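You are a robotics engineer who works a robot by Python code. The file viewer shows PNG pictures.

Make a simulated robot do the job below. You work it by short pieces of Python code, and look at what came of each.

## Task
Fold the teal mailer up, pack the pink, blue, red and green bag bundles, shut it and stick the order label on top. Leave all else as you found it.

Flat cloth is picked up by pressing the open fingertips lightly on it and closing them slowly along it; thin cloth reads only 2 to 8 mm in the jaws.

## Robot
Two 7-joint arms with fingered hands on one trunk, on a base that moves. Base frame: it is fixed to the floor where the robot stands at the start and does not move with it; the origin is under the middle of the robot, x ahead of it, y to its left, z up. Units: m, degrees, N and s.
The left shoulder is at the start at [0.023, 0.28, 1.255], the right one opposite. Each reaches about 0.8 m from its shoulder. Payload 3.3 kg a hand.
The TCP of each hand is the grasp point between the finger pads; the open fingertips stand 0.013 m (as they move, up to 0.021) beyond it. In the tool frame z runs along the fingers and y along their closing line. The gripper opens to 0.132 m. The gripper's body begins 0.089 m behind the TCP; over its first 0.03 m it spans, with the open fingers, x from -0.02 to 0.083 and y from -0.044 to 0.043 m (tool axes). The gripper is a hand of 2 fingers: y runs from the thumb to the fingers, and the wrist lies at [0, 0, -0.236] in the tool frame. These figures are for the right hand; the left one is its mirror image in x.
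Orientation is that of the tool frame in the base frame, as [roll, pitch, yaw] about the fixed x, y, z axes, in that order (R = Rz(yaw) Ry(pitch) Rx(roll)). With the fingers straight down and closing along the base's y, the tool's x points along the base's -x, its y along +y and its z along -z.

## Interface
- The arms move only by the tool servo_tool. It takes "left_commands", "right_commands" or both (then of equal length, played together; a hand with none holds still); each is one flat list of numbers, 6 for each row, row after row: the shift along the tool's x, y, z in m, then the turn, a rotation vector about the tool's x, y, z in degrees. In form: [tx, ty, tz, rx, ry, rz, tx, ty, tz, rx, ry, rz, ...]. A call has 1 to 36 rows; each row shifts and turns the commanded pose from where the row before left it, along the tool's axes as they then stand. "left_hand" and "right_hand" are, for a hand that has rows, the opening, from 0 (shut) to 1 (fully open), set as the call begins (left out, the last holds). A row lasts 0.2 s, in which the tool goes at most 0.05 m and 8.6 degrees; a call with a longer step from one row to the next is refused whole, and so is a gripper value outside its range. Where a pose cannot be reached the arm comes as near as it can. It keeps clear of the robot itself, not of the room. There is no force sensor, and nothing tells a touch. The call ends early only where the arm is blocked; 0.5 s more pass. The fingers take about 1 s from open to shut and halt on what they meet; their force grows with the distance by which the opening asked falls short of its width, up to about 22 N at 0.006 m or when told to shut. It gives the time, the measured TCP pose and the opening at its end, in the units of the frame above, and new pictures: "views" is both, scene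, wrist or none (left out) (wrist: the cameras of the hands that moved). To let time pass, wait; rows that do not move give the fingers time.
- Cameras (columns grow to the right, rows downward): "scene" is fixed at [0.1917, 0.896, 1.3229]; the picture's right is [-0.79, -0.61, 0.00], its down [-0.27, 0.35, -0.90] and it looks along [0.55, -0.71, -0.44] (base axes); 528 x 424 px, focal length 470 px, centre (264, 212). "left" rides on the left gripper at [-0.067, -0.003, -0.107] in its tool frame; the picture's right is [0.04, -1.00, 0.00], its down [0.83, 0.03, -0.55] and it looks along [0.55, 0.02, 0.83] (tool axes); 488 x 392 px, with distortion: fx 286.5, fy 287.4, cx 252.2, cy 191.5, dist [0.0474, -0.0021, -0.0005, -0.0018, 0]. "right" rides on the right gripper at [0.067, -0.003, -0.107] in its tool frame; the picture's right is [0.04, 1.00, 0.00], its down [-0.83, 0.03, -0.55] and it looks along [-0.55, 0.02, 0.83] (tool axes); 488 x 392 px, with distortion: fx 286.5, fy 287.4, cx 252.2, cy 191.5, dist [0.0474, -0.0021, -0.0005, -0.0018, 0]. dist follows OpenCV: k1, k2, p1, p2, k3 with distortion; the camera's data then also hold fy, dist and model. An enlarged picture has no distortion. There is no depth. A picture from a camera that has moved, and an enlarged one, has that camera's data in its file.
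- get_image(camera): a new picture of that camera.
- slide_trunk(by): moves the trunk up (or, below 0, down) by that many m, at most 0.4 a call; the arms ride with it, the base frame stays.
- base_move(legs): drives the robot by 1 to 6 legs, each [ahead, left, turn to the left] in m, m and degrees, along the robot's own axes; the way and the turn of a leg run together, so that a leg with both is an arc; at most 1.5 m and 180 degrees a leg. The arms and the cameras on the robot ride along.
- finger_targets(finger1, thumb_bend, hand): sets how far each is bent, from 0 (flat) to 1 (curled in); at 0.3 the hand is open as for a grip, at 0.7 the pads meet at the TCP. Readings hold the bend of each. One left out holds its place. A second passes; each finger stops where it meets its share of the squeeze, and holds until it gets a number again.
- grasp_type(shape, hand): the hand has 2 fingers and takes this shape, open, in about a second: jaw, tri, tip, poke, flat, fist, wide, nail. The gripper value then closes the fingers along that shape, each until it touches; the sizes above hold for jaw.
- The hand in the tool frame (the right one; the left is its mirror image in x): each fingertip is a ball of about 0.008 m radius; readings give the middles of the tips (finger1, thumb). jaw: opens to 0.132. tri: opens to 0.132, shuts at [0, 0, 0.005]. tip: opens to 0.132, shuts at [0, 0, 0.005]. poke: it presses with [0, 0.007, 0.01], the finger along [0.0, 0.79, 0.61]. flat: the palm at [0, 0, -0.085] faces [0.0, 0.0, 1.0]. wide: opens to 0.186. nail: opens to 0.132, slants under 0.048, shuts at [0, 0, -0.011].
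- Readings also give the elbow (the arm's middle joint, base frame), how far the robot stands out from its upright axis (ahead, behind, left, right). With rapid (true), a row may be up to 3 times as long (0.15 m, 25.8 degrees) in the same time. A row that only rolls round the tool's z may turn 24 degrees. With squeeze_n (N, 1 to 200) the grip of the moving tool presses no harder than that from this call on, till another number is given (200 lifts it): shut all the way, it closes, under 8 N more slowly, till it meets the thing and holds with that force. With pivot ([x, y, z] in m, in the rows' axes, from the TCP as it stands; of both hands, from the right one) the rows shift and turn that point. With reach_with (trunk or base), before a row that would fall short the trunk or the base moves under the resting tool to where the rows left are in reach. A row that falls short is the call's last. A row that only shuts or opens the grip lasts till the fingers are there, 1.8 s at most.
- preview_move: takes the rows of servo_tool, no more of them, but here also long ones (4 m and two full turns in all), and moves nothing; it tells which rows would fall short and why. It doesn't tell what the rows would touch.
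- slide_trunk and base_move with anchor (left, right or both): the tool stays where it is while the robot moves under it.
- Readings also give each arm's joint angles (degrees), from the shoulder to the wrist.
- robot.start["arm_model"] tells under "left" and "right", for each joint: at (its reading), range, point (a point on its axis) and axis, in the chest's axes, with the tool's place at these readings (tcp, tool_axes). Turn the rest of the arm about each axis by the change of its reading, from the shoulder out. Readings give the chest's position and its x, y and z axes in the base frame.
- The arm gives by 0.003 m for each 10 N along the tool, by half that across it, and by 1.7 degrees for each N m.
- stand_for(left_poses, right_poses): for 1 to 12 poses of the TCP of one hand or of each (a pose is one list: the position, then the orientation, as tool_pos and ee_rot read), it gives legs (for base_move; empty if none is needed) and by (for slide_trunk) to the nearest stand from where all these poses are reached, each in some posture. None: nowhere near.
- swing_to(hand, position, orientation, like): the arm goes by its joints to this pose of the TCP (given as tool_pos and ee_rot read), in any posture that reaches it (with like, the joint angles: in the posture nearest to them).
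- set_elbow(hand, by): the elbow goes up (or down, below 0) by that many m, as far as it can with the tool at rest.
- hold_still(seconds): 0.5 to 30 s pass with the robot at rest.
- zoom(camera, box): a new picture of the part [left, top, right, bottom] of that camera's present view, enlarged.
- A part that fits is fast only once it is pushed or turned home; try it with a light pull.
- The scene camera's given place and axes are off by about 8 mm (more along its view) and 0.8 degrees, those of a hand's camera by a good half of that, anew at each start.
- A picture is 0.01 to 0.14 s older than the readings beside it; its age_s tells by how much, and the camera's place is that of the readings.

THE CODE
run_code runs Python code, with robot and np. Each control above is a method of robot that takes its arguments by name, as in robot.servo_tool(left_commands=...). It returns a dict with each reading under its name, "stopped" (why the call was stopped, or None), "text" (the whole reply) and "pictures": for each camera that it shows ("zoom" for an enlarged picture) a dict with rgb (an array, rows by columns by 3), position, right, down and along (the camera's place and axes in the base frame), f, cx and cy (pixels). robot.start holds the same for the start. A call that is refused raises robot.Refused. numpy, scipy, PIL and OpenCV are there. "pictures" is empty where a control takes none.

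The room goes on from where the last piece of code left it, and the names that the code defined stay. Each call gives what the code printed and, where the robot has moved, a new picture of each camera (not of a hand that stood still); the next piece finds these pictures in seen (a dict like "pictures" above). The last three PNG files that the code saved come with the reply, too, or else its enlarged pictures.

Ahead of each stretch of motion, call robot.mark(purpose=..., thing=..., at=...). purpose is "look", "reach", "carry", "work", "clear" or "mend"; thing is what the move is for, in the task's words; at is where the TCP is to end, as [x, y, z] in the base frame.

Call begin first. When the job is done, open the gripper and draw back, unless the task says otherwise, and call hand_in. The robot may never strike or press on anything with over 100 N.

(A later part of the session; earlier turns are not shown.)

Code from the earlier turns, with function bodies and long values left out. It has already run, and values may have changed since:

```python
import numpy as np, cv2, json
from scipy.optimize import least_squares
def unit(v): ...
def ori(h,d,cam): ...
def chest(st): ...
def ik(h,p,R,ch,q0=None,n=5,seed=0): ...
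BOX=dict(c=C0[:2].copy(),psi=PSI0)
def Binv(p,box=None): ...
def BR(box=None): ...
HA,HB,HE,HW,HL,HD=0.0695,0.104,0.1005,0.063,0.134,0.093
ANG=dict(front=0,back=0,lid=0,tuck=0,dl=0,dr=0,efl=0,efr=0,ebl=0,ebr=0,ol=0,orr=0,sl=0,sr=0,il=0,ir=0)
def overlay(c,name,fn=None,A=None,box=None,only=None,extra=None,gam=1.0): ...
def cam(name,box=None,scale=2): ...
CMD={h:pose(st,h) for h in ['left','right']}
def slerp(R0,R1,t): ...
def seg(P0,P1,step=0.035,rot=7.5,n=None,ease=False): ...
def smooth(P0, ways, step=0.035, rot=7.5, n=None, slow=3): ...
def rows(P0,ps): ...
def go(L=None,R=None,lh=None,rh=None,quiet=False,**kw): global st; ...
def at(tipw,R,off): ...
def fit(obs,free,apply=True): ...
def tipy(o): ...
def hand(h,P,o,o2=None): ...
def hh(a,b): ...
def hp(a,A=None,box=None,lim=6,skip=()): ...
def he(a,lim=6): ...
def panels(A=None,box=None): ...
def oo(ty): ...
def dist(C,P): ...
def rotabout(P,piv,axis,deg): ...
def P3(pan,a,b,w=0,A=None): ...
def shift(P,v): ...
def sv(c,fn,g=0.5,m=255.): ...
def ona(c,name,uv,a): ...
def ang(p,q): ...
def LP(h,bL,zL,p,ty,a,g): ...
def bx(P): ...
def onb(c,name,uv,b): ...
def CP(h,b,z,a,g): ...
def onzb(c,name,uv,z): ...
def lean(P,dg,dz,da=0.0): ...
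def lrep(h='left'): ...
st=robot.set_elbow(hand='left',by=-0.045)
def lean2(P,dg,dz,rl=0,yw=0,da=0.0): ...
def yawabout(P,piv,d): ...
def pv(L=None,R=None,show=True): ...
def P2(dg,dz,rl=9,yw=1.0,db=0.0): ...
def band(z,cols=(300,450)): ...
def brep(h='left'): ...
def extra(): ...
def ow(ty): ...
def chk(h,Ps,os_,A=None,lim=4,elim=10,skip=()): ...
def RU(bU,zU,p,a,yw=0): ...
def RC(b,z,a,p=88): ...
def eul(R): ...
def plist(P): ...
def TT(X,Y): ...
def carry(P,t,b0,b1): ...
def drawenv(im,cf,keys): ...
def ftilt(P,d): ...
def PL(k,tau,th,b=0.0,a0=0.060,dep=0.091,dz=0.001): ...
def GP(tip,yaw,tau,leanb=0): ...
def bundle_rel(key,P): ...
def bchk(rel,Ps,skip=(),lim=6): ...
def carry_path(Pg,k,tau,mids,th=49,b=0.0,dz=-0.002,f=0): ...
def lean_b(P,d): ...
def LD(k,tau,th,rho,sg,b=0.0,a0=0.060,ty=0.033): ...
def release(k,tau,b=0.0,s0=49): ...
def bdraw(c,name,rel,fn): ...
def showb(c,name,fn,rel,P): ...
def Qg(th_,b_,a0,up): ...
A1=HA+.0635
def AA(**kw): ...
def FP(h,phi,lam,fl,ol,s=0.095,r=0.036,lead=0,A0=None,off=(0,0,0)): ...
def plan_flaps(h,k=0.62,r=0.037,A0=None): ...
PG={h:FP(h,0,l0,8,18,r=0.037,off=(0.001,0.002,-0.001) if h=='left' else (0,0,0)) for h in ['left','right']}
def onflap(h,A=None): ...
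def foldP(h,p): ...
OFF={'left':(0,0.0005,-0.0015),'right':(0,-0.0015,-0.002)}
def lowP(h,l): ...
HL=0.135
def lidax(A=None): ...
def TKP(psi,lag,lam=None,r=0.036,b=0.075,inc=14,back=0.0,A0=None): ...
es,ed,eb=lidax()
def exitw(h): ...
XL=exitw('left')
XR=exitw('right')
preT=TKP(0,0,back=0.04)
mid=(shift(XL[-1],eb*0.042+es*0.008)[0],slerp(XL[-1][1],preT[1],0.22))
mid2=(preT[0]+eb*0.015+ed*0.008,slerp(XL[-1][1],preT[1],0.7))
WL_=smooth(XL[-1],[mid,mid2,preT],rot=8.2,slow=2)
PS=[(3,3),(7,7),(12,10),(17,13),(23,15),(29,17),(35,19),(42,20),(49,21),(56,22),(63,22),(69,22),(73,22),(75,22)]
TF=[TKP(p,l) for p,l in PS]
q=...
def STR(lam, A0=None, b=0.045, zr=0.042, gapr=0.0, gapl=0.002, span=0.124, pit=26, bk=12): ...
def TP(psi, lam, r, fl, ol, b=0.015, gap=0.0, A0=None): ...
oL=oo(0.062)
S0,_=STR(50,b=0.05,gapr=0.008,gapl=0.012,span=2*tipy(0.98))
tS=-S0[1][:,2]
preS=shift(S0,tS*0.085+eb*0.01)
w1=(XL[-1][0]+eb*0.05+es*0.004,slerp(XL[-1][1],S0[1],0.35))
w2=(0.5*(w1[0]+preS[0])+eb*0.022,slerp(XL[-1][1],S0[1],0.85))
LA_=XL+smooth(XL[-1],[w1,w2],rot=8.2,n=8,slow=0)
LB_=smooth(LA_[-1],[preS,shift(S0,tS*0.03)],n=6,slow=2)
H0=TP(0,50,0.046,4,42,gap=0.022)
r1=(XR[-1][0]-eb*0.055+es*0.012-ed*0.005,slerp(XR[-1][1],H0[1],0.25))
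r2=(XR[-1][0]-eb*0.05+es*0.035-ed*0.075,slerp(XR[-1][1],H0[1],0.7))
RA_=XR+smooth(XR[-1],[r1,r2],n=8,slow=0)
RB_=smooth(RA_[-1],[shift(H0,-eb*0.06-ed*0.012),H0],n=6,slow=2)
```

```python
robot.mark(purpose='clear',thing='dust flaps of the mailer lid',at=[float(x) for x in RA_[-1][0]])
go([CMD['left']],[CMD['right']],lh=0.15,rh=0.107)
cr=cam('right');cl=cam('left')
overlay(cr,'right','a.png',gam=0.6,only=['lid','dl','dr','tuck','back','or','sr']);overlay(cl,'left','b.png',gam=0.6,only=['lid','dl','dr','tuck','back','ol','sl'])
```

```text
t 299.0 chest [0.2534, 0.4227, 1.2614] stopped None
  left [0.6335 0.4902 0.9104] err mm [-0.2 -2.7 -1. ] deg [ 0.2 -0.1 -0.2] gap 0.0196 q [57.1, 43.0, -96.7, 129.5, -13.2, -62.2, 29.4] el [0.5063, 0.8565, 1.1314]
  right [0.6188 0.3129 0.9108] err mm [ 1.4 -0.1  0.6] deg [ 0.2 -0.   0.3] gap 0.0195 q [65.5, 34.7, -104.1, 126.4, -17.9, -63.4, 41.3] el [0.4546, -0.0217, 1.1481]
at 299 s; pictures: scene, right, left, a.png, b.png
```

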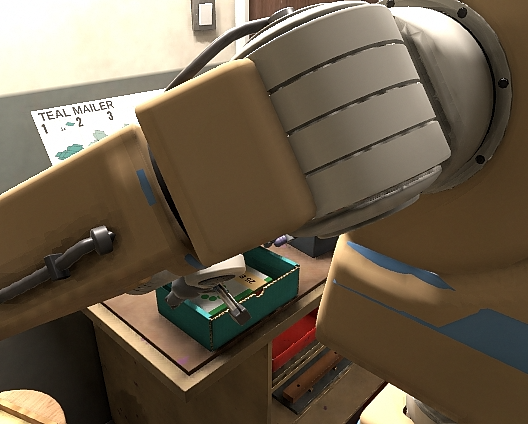

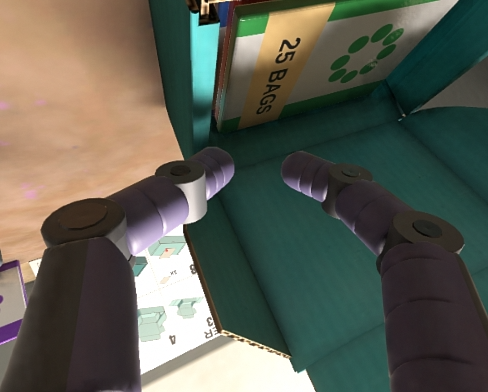

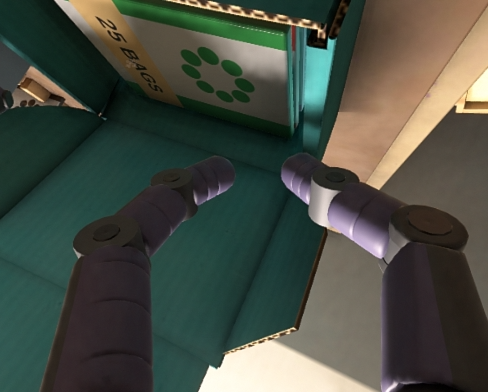

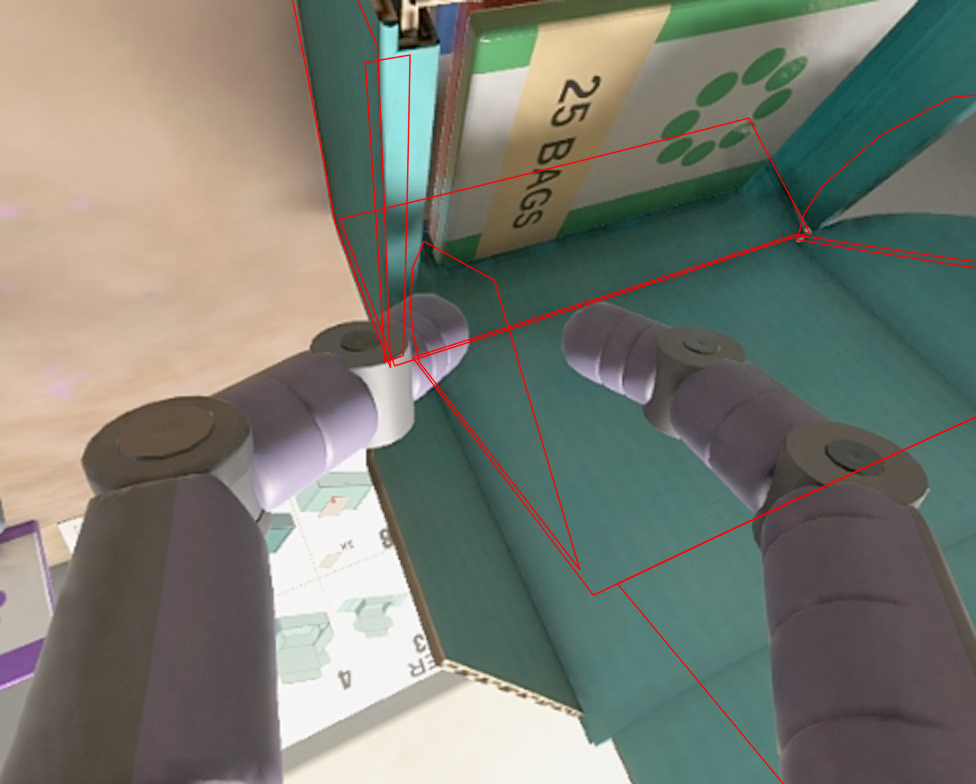

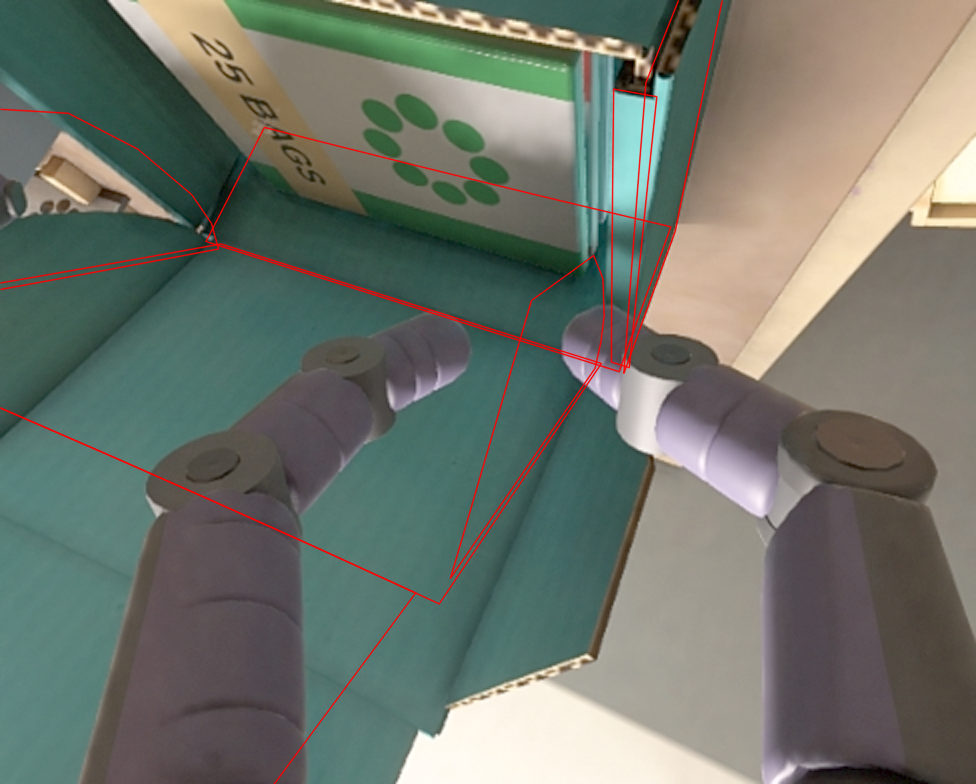

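```python
obs=[('right',cr,(441,662),'dr',(0.242,-0.147,-0.0015)),('right',cr,(594,744),'lid',(A1+HL,-HD,-0.0015)),('right',cr,(582,712),'dr',(0.26,-HD-0.002,-0.0015)),
('left',cl,(596,657),'dl',(0.242,0.147,-0.0015)),('left',cl,(438,737),'lid',(A1+HL,HD,-0.0015)),('left',cl,(447,706),'dl',(0.26,HD+0.002,-0.0015)),('left',cl,(651,460),'dl',(0.193,0.147,-0.0015)),('right',cr,(372,452),'dr',(0.193,-0.147,-0.0015)),
('right',cr,(437,48),'sr',(-0.0665,-0.1745,-0.003)),('left',cl,(613,93),'sl',(-0.0665,0.1745,-0.003)),('left',cl,(672,72),'ol',(-0.0705,0.1675,-0.003)),('right',cr,(333,215),'or',(0.0705,-HB,-0.003)),('right',cr,(802,238),'back',(A1,HE,0)),('left',cl,(207,238),'back',(A1,-HE,0))]
ANG.update(lid=25,dl=60,dr=60)
fit(obs,['x','y','psi','lid','dl','dr'])
overlay(cr,'right','a.png',gam=0.6,only=['lid','dl','dr','tuck','back','or','sr']);overlay(cl,'left','b.png',gam=0.6,only=['lid','dl','dr','tuck','back','ol','sl'])
```

```text
delta {'x': np.float64(-2.2), 'y': np.float64(1.1), 'psi': np.float64(-0.5), 'lid': np.float64(-2.4), 'dl': np.float64(-1.4), 'dr': np.float64(-1.9)} res mm [-0.2 -2.4  0.1  1.3 -1.9  0.7 -0.9 -0.2  0.3  4.   2.8  3.4  0.7  0.2 -0.8 -0.3 -1.8  0.7  0.5  1.   0.8  1.3 -2.2  2.5  5.5 -4.2 -2.7  0. ]
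{'c': array([0.6486, 0.4   ]), 'psi': np.float64(-5.451971877387244)} [ 0.0726 -0.1543  0.    ] {'front': 86.2, 'back': 88.0, 'lid': 22.6, 'dl': 58.6, 'dr': 58.1, 'efl': 90.0, 'efr': 90.0, 'ebl': 90.0, 'ebr': 90.0, 'ol': 90.1, 'orr': 90.3, 'sl': 90.0, 'sr': 90.0, 'il': 90.0, 'ir': 90.0, 'dz': 0.0}
at 299 s; pictures: a.png, b.png
```

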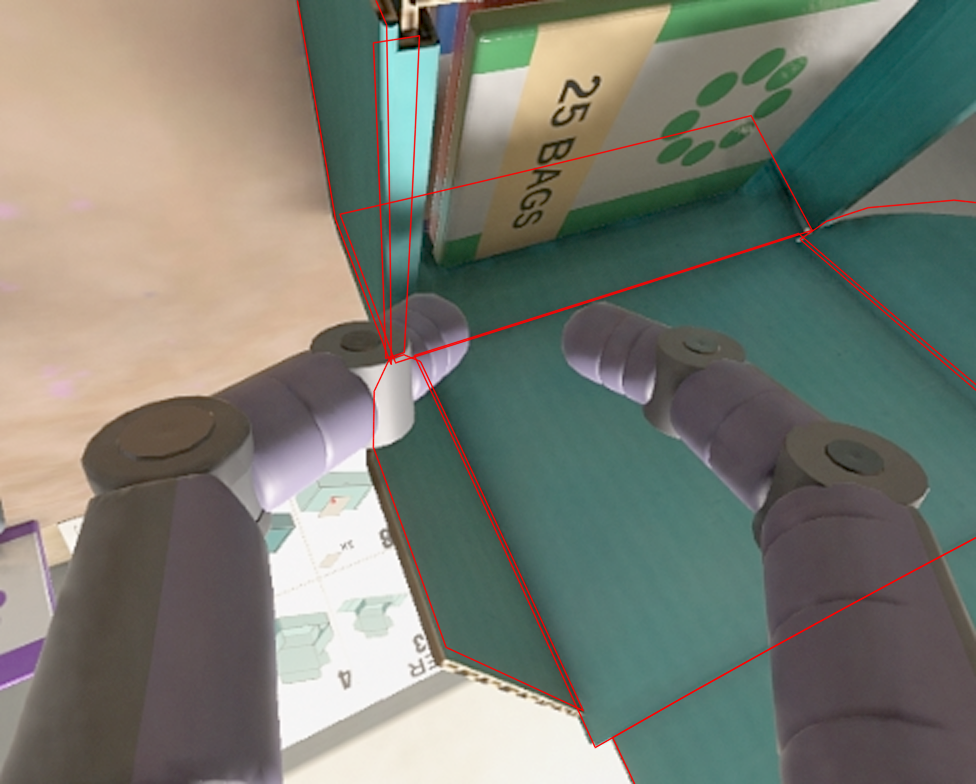

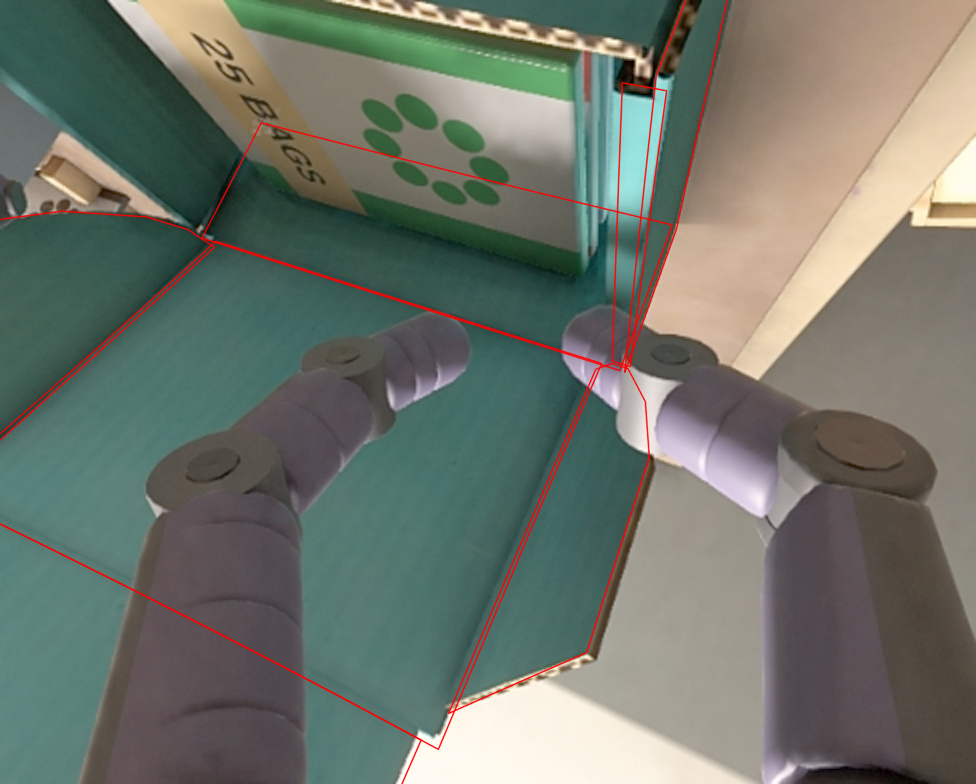

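```python
cs=cam('scene',[140,190,320,360],2);overlay(cs,'scene','c.png',gam=0.7,only=['ol','front','or'])
zr=cam('right',[130,0,460,270],2);sv(zr,'a.png',0.55)
zl=cam('left',[60,0,390,270],2);sv(zl,'b.png',0.55)
```

```text
at 299 s; pictures: c.png, a.png, b.png
```

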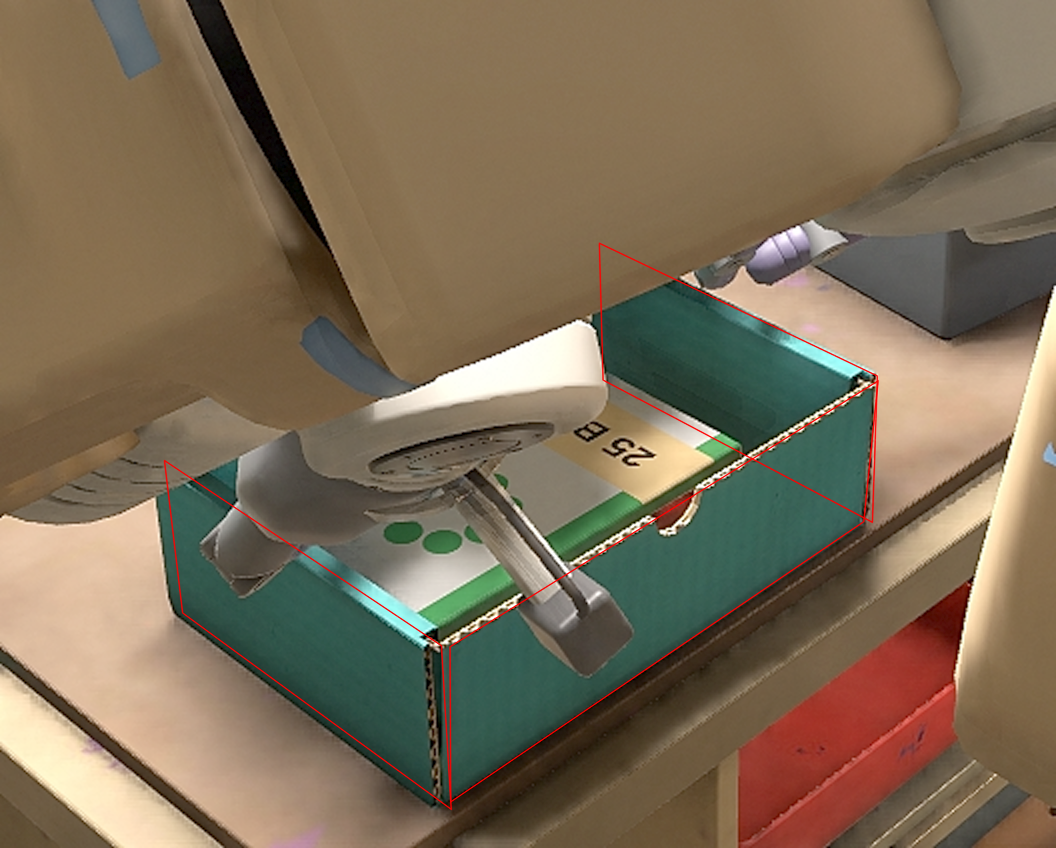

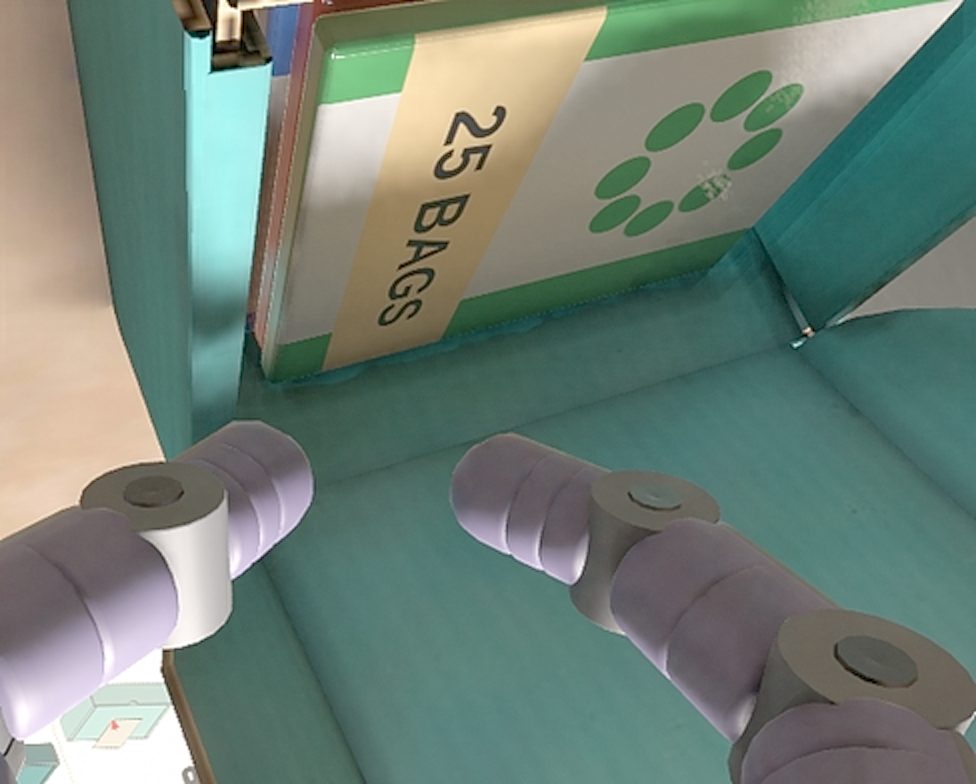

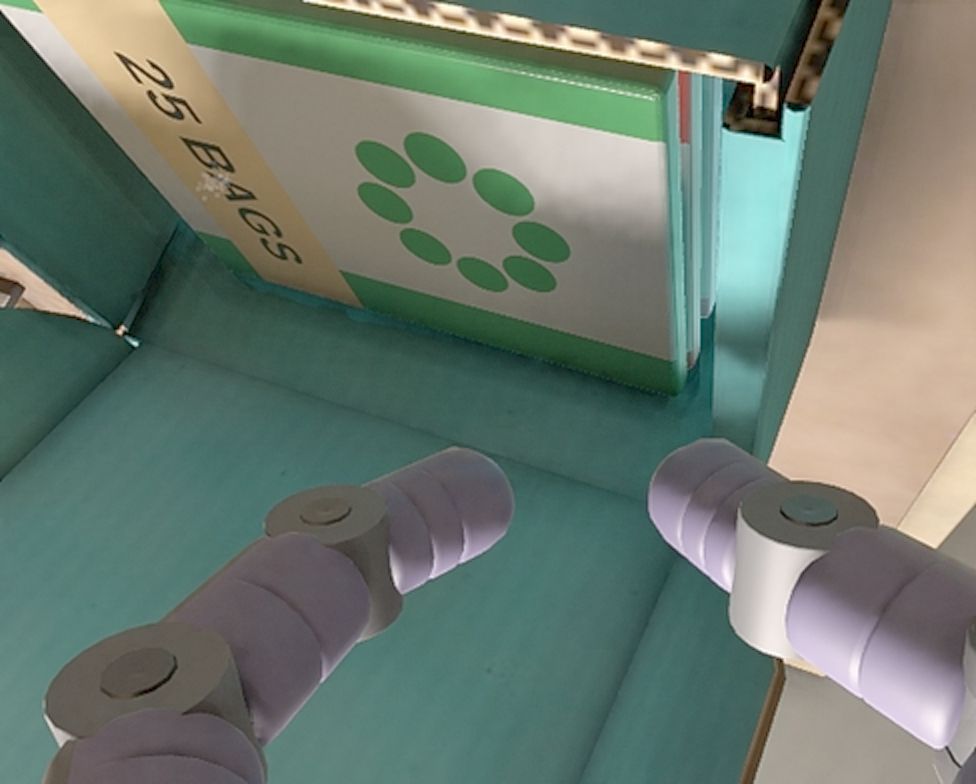

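```python
obs=[('right',zr,(186,30),'or',(-0.0705,-0.1675,-0.003)),('right',zr,(272,62),'ir',(-0.066,-0.1745,-0.003)),('right',zr,(113,310),'or',(0.0705,-HB,-0.003)),
('left',zl,(808,105),'ol',(-0.0705,0.1675,-0.003)),('left',zl,(724,127),'il',(-0.066,0.1745,-0.003)),('left',zl,(768,75),'front',(-HA-HW,HE,-0.0015)),
('scene',cs,(440,646),'front',(-HA-HW,HE,-0.0015)),('scene',cs,(868,383),'front',(-HA-HW,-HE,-0.0015)),('scene',cs,(174,614),'ol',(0.0705,HB,-0.003)),
('right',cr,(441,662),'dr',(0.242,-0.147,-0.0015)),('right',cr,(594,744),'lid',(A1+HL,-HD,-0.0015)),('right',cr,(582,712),'dr',(0.26,-HD-0.002,-0.0015)),
('left',cl,(596,657),'dl',(0.242,0.147,-0.0015)),('left',cl,(438,737),'lid',(A1+HL,HD,-0.0015)),('left',cl,(447,706),'dl',(0.26,HD+0.002,-0.0015)),('left',cl,(651,460),'dl',(0.193,0.147,-0.0015)),('right',cr,(372,452),'dr',(0.193,-0.147,-0.0015))]
fit(obs,['x','y','psi','lid','dl','dr','front'])
def FPw(h,phi,lam,back,fl,ol,r=None,lead=0,s=0.096): return FP(h,phi,lam,fl,ol,s=s,r=r or 0.036,lead=lead,off=OFF[h],A0=AA(back=back))
OFF={'left':(0,0.002,-0.0005),'right':(0,-0.0005,-0.001)}
lam0=ANG['lid'];NG={};NA={}
for h in ['left','right']:
    ph=ANG['dl' if h=='left' else 'dr']
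    NG[h]=FPw(h,ph,lam0,88,26,20)
    NA[h]=smooth(CMD[h],[FPw(h,ph+2,lam0,88,31,21,r=0.072,s=0.09),FPw(h,ph,lam0,88,28,20,r=0.06,s=0.096),NG[h]],n=7,slow=2)
    chk(h,NA[h],0.24,lim=9)
    rr=np.array(rows(CMD[h],NA[h])).reshape(-1,6);print(np.round(np.linalg.norm(rr[:,3:],axis=1),1),np.round(np.linalg.norm(rr[:,:3],axis=1)*1000))
print(pv(NA['left'],NA['right']))
```

```text
delta {'x': np.float64(-0.3), 'y': np.float64(0.7), 'psi': np.float64(-0.1), 'lid': np.float64(-0.1), 'dl': np.float64(0.8), 'dr': np.float64(-0.8), 'front': np.float64(3.2)} res mm [-1.5  0.4 -0.4 -0.5 -1.3  1.2  1.6  0.8  0.   0.1  0.9  3.1  1.3 -0.2  2.  -1.   0.2  1.4 -0.1 -2.1  0.9  1.1 -1.1  0.6 -0.8 -0.1  0.9  4.4  3.3
  3.8  0.8  0.1 -0.8 -0.1]
{'c': array([0.6482, 0.4007]), 'psi': np.float64(-5.546701662049552)} [ 0.0722 -0.1537  0.    ] {'front': 89.3, 'back': 88.0, 'lid': 22.5, 'dl': 59.4, 'dr': 57.3, 'efl': 90.0, 'efr': 90.0, 'ebl': 90.0, 'ebr': 90.0, 'ol': 90.1, 'orr': 90.3, 'sl': 90.0, 'sr': 90.0, 'il': 90.0, 'ir': 90.0, 'dz': 0.0}
[7.2 7.2 7.2 7.2 7.1 3.6 1. ] [10. 10. 10. 10. 11. 21. 11.]
[7.3 7.3 7.3 7.3 7.3 3.7 1. ] [10. 10. 10. 10. 11. 21. 11.]
7 rows | ['every row is in reach']
True
at 299 s; pictures: scene
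```

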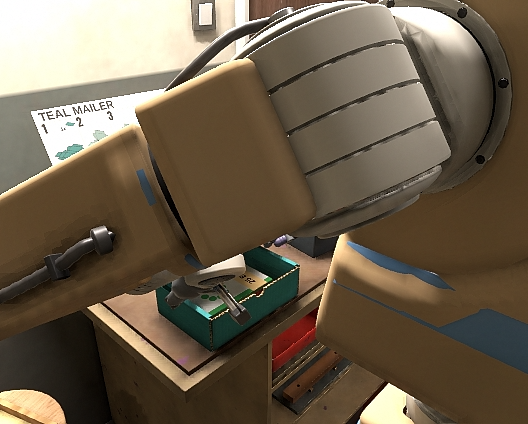

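```python
robot.mark(purpose='mend',thing='dust flaps of the mailer lid (sprang out)',at=[float(x) for x in NG['right'][0]])
if pv(NA['left'],NA['right'],show=False): go(NA['left'],NA['right'],lh=0.23,rh=0.163)
for h in PG: print(h,onflap(h))
cr=cam('right');cl=cam('left')
overlay(cr,'right','a.png',gam=0.6,only=['lid','dl','dr','tuck','back','or','sr']);overlay(cl,'left','b.png',gam=0.6,only=['lid','dl','dr','tuck','back','ol','sl'])
cs=cam('scene',[140,190,320,360],2);overlay(cs,'scene','c.png',gam=0.7,only=['lid','dl','dr','ol','front','or'])
```

```text
t 301.0 chest [0.254, 0.4227, 1.2628] stopped None
  left [0.6645 0.512  0.9575] err mm [-1.9 -2.5 -0.5] deg [ 0.3 -0.2 -0.1] gap 0.0292 q [86.1, 37.7, -94.8, 123.5, -60.5, -29.6, 41.2] el [0.5573, 0.831, 1.2395]
  right [0.644  0.2864 0.9589] err mm [-0.8  0.5  1.1] deg [ 0.1 -0.1 -0.1] gap 0.0293 q [89.2, 30.2, -98.5, 120.6, -59.2, -29.8, 44.4] el [0.4928, -0.0061, 1.2502]
left [[100.5  38.6  24. ]
 [ 89.4  35.7 -20.6]]
right [[101.8  38.2  22.8]
 [ 90.2  34.4 -23.3]]
at 301 s; pictures: scene, right, left, a.png, b.png, c.png
```

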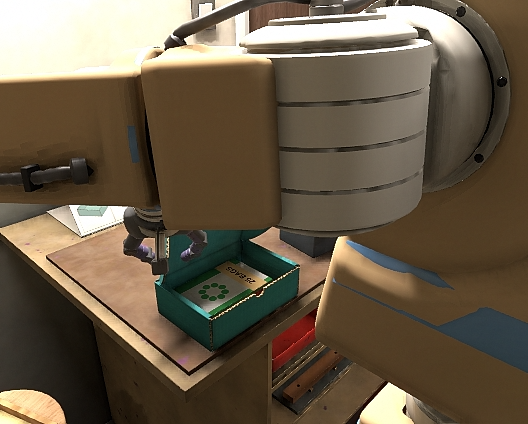

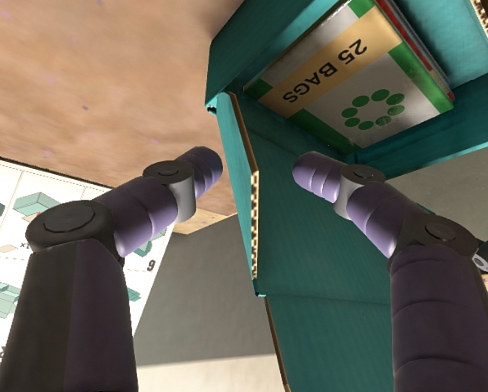

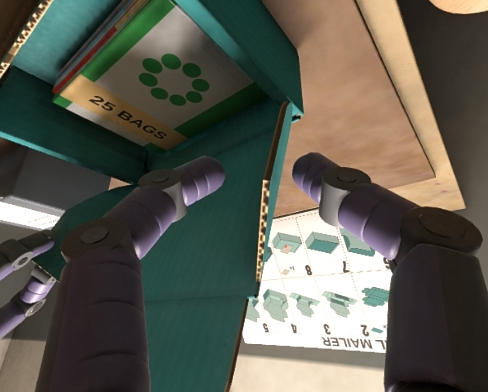

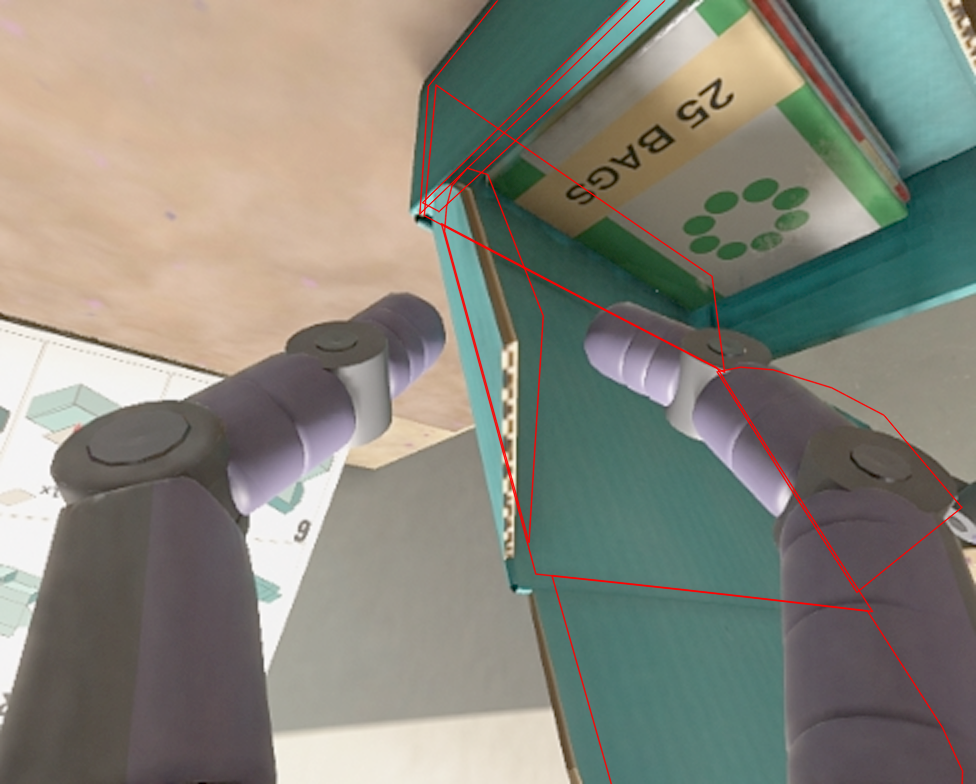

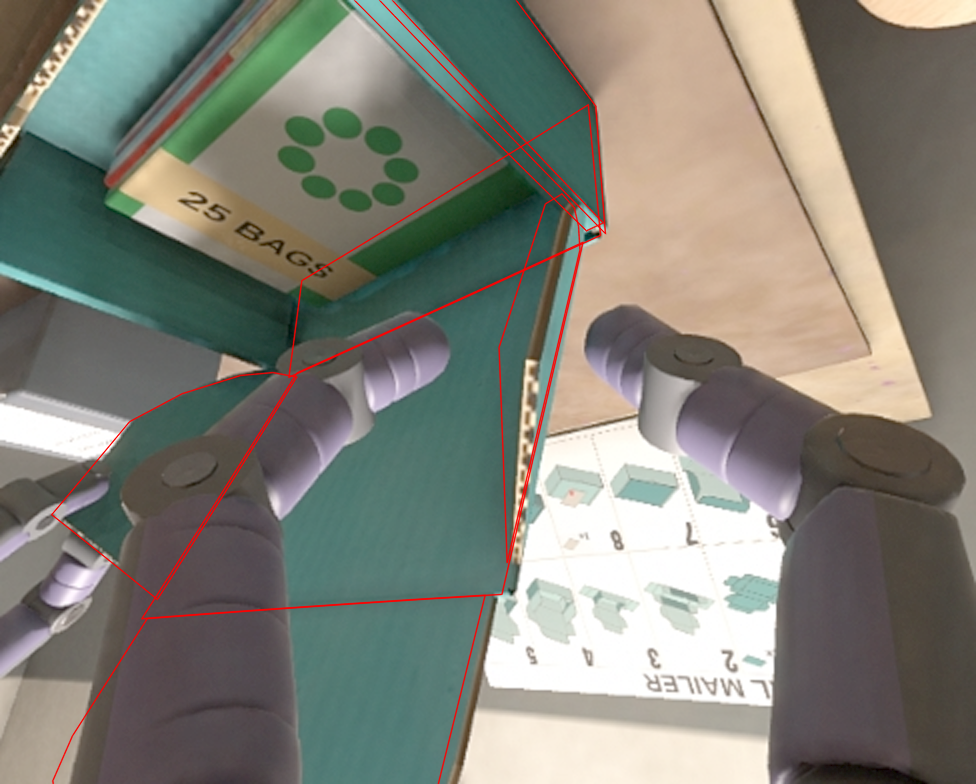

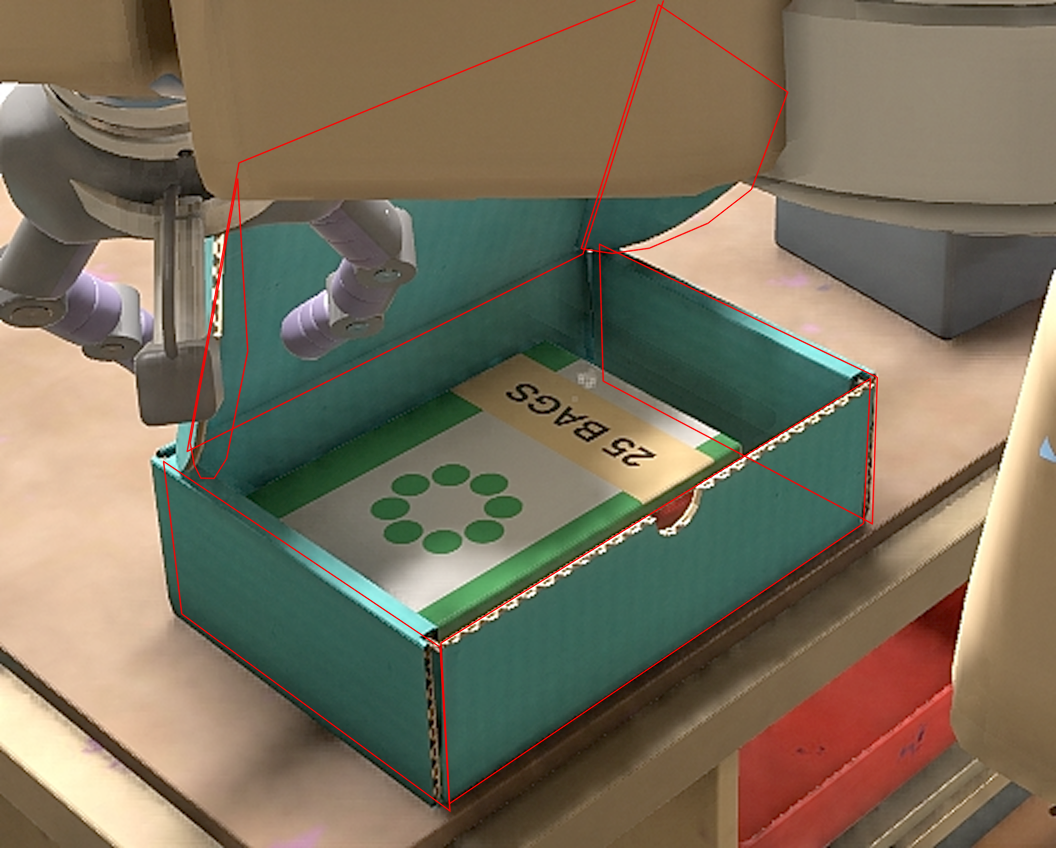

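```python
obs2=[('right',cr,(510,345),'dr',(0.242,-0.147,-0.0015)),('right',cr,(460,186),'dr',(0.193,-0.147,-0.0015)),('right',cr,(516,590),'lid',(A1+HL,-HD,-0.0015)),('right',cr,(420,218),'back',(A1,-HE,-0.0015)),('right',cr,(424,83),'or',(0.0705,-HB,-0.003)),('right',cr,(413,205),'or',(0.0705,-0.1675,-0.003)),
('left',cl,(532,362),'dl',(0.242,0.147,-0.0015)),('left',cl,(570,207),'dl',(0.193,0.147,-0.0015)),('left',cl,(512,595),'lid',(A1+HL,HD,-0.0015)),('left',cl,(598,238),'back',(A1,HE,-0.0015)),('left',cl,(594,98),'ol',(0.0705,HB,-0.003)),('left',cl,(606,222),'ol',(0.0705,0.1675,-0.003)),
('scene',cs,(153,460),'ol',(0.0705,0.1675,-0.003)),('scene',cs,(173,612),'ol',(0.0705,HB,-0.003)),('scene',cs,(440,646),'front',(-HA-HW,HE,-0.0015)),('scene',cs,(866,383),'front',(-HA-HW,-HE,-0.0015)),('scene',cs,(425,645),'ol',(-0.0705,0.1675,-0.003))]
fit(obs2+[o for o in obs[:6]]+[obs[i] for i in (9,10,12,13)],['x','y','psi','lid','dl','dr','front','back'])
for h in PG: print(h,onflap(h))
```

```text
delta {'x': np.float64(-0.3), 'y': np.float64(0.1), 'psi': np.float64(0.1), 'lid': np.float64(1.0), 'dl': np.float64(-2.4), 'dr': np.float64(-2.6), 'front': np.float64(0.5), 'back': np.float64(-2.0)} res mm [-0.1 -2.4  1.1 -0.1  0.8 -1.9 -0.2  1.  -0.6 -0.6  0.2  1.9 -0.5 -0.1 -0.8  1.6  1.3  1.6  2.9  0.4  3.7  1.3  2.5  2.8  1.2  2.1  0.7  2.5  1.3
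 -0.3  2.5 -1.2  2.6  2.4 -1.6  0.2 -0.4 -0.7 -1.   1.   1.7  0.3  0.  -0.3  0.8  3.2 -1.9  0.1 -0.3  0.4  0.8  2.1  2.   4. ]
{'c': array([0.6479, 0.4008]), 'psi': np.float64(-5.455061880506875)} [ 0.0718 -0.1536  0.    ] {'front': 89.9, 'back': 86.0, 'lid': 23.5, 'dl': 57.0, 'dr': 54.7, 'efl': 90.0, 'efr': 90.0, 'ebl': 90.0, 'ebr': 90.0, 'ol': 90.1, 'orr': 90.3, 'sl': 90.0, 'sr': 90.0, 'il': 90.0, 'ir': 90.0, 'dz': 0.0}
left [[100.3  40.3  27.5]
 [ 89.7  39.1 -17.2]]
right [[101.8  40.2  26.5]
 [ 90.7  38.4 -19.8]]
at 301 s; pictures: none, as the robot has not moved
```

```python
OFF={'left':(0.0015,0.002,0),'right':(0.001,-0.0005,-0.001)}
lam0=ANG['lid']
for h in ['left','right']:
    ph=ANG['dl' if h=='left' else 'dr'];NG[h]=FPw(h,ph,lam0,86,26,20,s=0.097)
    print(np.round((NG[h][0]-CMD[h][0])*1000,1))
if pv([NG['left']],[NG['right']],show=False): go([NG['left']]*4,[NG['right']]*4,lh=0.0,rh=0.0,squeeze_n=18)
for h in PG: print(h,onflap(h))
cr=cam('right');cl=cam('left')
overlay(cr,'right','a.png',gam=0.6,only=['lid','dl','dr','tuck','back','or','sr']);overlay(cl,'left','b.png',gam=0.6,only=['lid','dl','dr','tuck','back','ol','sl'])
```

```text
[5.1 0.9 2.7]
[ 4.8 -1.7  2.2]
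t 302.3 chest [0.2543, 0.4226, 1.2628] stopped None
  left [0.6711 0.5137 0.9602] err mm [-0.3 -1.7 -0.5] deg [ 0.1 -0.3 -0.2] gap 0.0015 q [86.5, 38.0, -94.5, 122.5, -60.2, -28.6, 37.8] el [0.554, 0.8297, 1.2454]
  right [0.6503 0.2846 0.9602] err mm [0.7 0.4 0.3] deg [ 0.1 -0.2 -0.2] gap 0.0001 q [89.6, 30.4, -98.5, 119.7, -58.9, -29.1, 41.1] el [0.4913, -0.007, 1.2553]
left [[97.6 36.2  6.3]
 [94.2 35.  -9.5]]
right [[96.7 34.8  7.2]
 [93.9 33.7 -9. ]]
at 302 s; pictures: scene, right, left, a.png, b.png
```

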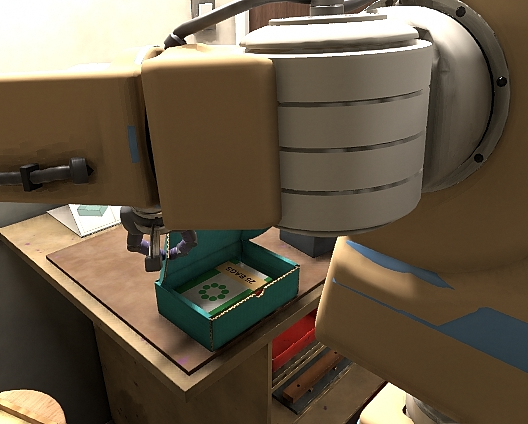

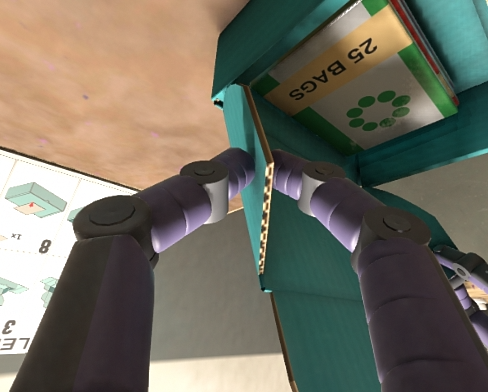

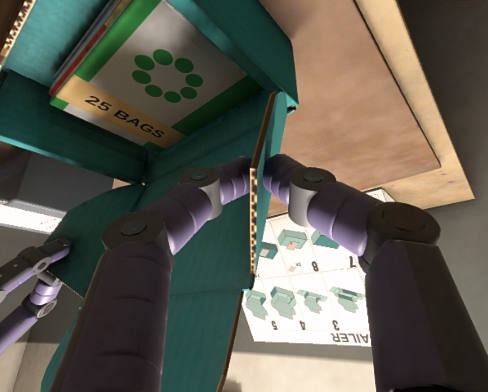

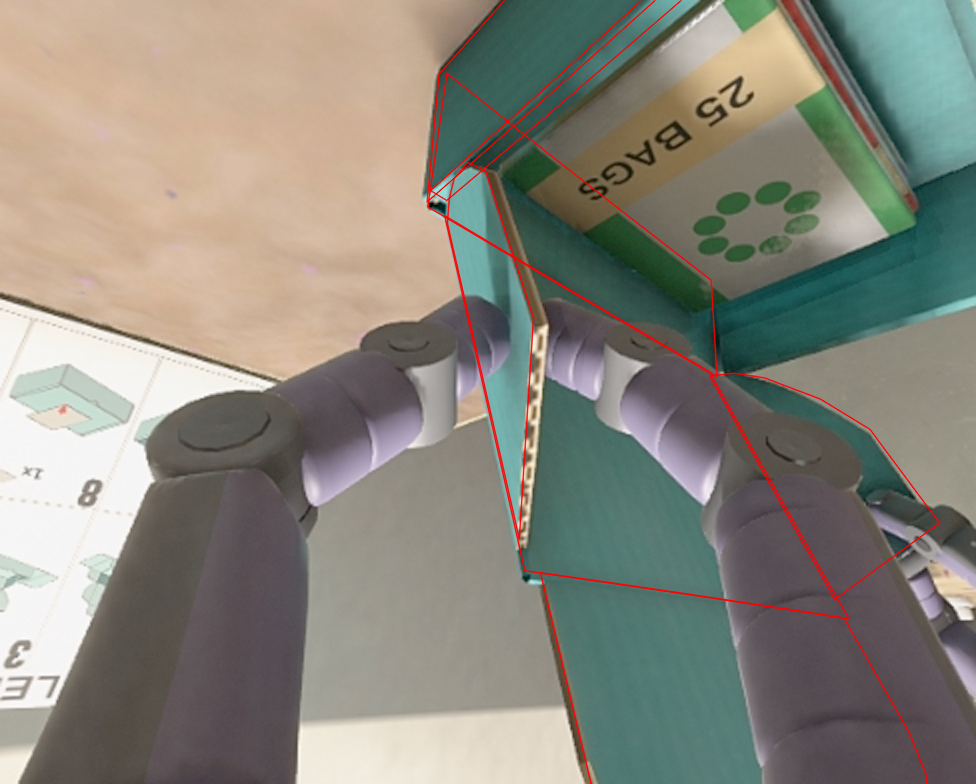

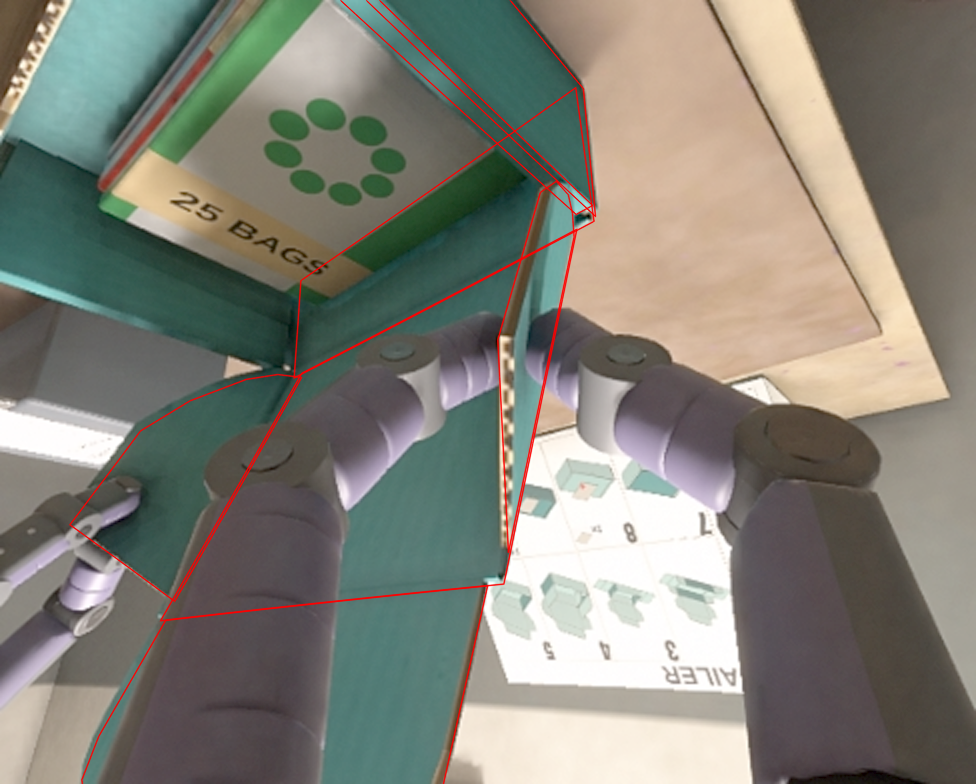

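```python
RR={'left':0.0358,'right':0.0352}
def fp2(h,ph,l,bk,fl,ol,lead=0,dx=0,dz=0): return shift(FPw(h,ph,l,bk,fl,ol,r=RR[h],s=0.096,lead=lead),BR()@np.array([dx,0,dz]))
SEQ=[(62,22.5,86,26,20,2),(69,21.5,86,26,20,3),(77,21,86,26,20,3),(85,21,86,26,20,2),(92,21.5,86,26,20,1),(97,23.5,86,27,20.5,0),(99,27,86.5,29,21,0),(99,32,87,31.5,21.5,0),(99,38,87.3,35,22,0),(98,44,87.6,38.5,22.5,0),(96,49,88,41.5,23,0),(93,52.5,88,43.5,23.5,0),(91,54,88,44.5,24,0)]
FD={h:[fp2(h,*x,dx=0.001*i/12,dz=-0.001*i/12) for i,x in enumerate(SEQ)] for h in PG}
for h in PG:
    for P,x in zip(FD[h],SEQ):
        r=hp(hand(h,P,0.0),AA(lid=x[1],dl=x[0],dr=x[0],back=x[2]),lim=7,skip=('dl','dr'))
        if r: print(h,x,r)
    rr=np.array(rows(CMD[h],FD[h])).reshape(-1,6);print(np.round(np.linalg.norm(rr[:,3:],axis=1),1),np.round(np.linalg.norm(rr[:,:3],axis=1)*1000))
robot.mark(purpose='work',thing='dust flaps and lid of the mailer',at=[float(x) for x in FD['right'][-1][0]])
if pv(FD['left'],FD['right'],show=False): go(FD['left'],FD['right'])
ANG.update(lid=54,dl=91,dr=91,back=88)
for h in PG: print(h,onflap(h))
cr=cam('right');cl=cam('left')
overlay(cr,'right','a.png',gam=0.55,only=['lid','dl','dr','tuck','back','or','sr']);overlay(cl,'left','b.png',gam=0.55,only=['lid','dl','dr','tuck','back','ol','sl'])
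cs=cam('scene',[140,190,320,360],2);overlay(cs,'scene','c.png',gam=0.7,only=['dl','dr','ol','front','or'])
```

```text
[7.1 8.1 8.2 7.3 6.3 4.1 2.4 2.5 3.5 4.1 4.3 4.4 2.8] [ 3.  4.  5.  5.  4.  5.  8. 10. 12. 12. 10.  7.  3.]
[9.3 8.1 8.2 7.3 6.3 4.1 2.4 2.5 3.5 4.1 4.3 4.4 2.8] [ 4.  4.  5.  5.  4.  5.  8. 10. 12. 12. 10.  7.  3.]
Traceback (most recent call last):
  File "code249", line 11, in <module>
    if pv(FD['left'],FD['right'],show=False): go(FD['left'],FD['right'])
                                              ~~^^^^^^^^^^^^^^^^^^^^^^^^
  File "code16", line 99, in go
    st=robot.servo_tool(**a,**kw)
Refused: row 1 steps farther than a row can; nothing moved
at 302 s; pictures: scene
```

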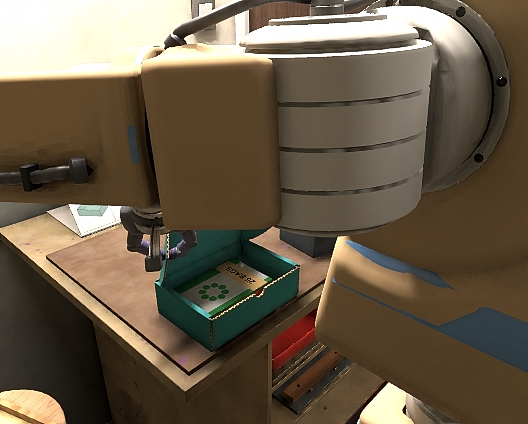

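```python
for h in PG: FD[h]=seg(CMD[h],FD[h][0],n=2)+FD[h][1:]
if pv(FD['left'],FD['right'],show=False): go(FD['left'],FD['right'])
ANG.update(lid=54,dl=91,dr=91,back=88)
for h in PG: print(h,onflap(h))
cr=cam('right');cl=cam('left')
overlay(cr,'right','a.png',gam=0.55,only=['lid','dl','dr','tuck','back','or','sr']);overlay(cl,'left','b.png',gam=0.55,only=['lid','dl','dr','tuck','back','ol','sl'])
cs=cam('scene',[140,190,320,360],2);overlay(cs,'scene','c.png',gam=0.7,only=['dl','dr','ol','front','or'])
```

```text
t 305.7 chest [0.2528, 0.422, 1.2624] stopped None
  left [0.6282 0.4965 0.9083] err mm [-2.3 -2.8 -0.1] deg [ 0.2 -0.5  0. ] gap 0.0016 q [54.7, 45.5, -102.5, 130.0, 6.9, -60.2, 3.1] el [0.4944, 0.87, 1.127]
  right [0.6104 0.3092 0.9096] err mm [-1.8  0.3  1.8] deg [-0.1 -0.  -0.3] gap 0.0001 q [68.5, 34.7, -116.6, 127.4, 5.7, -64.7, 18.6] el [0.457, -0.0253, 1.1555]
left [[98.  36.3  7.7]
 [94.  36.6 -6.7]]
right [[98.5 34.8  7.6]
 [94.6 35.6 -7.2]]
at 306 s; pictures: scene, right, left, a.png, b.png, c.png
```

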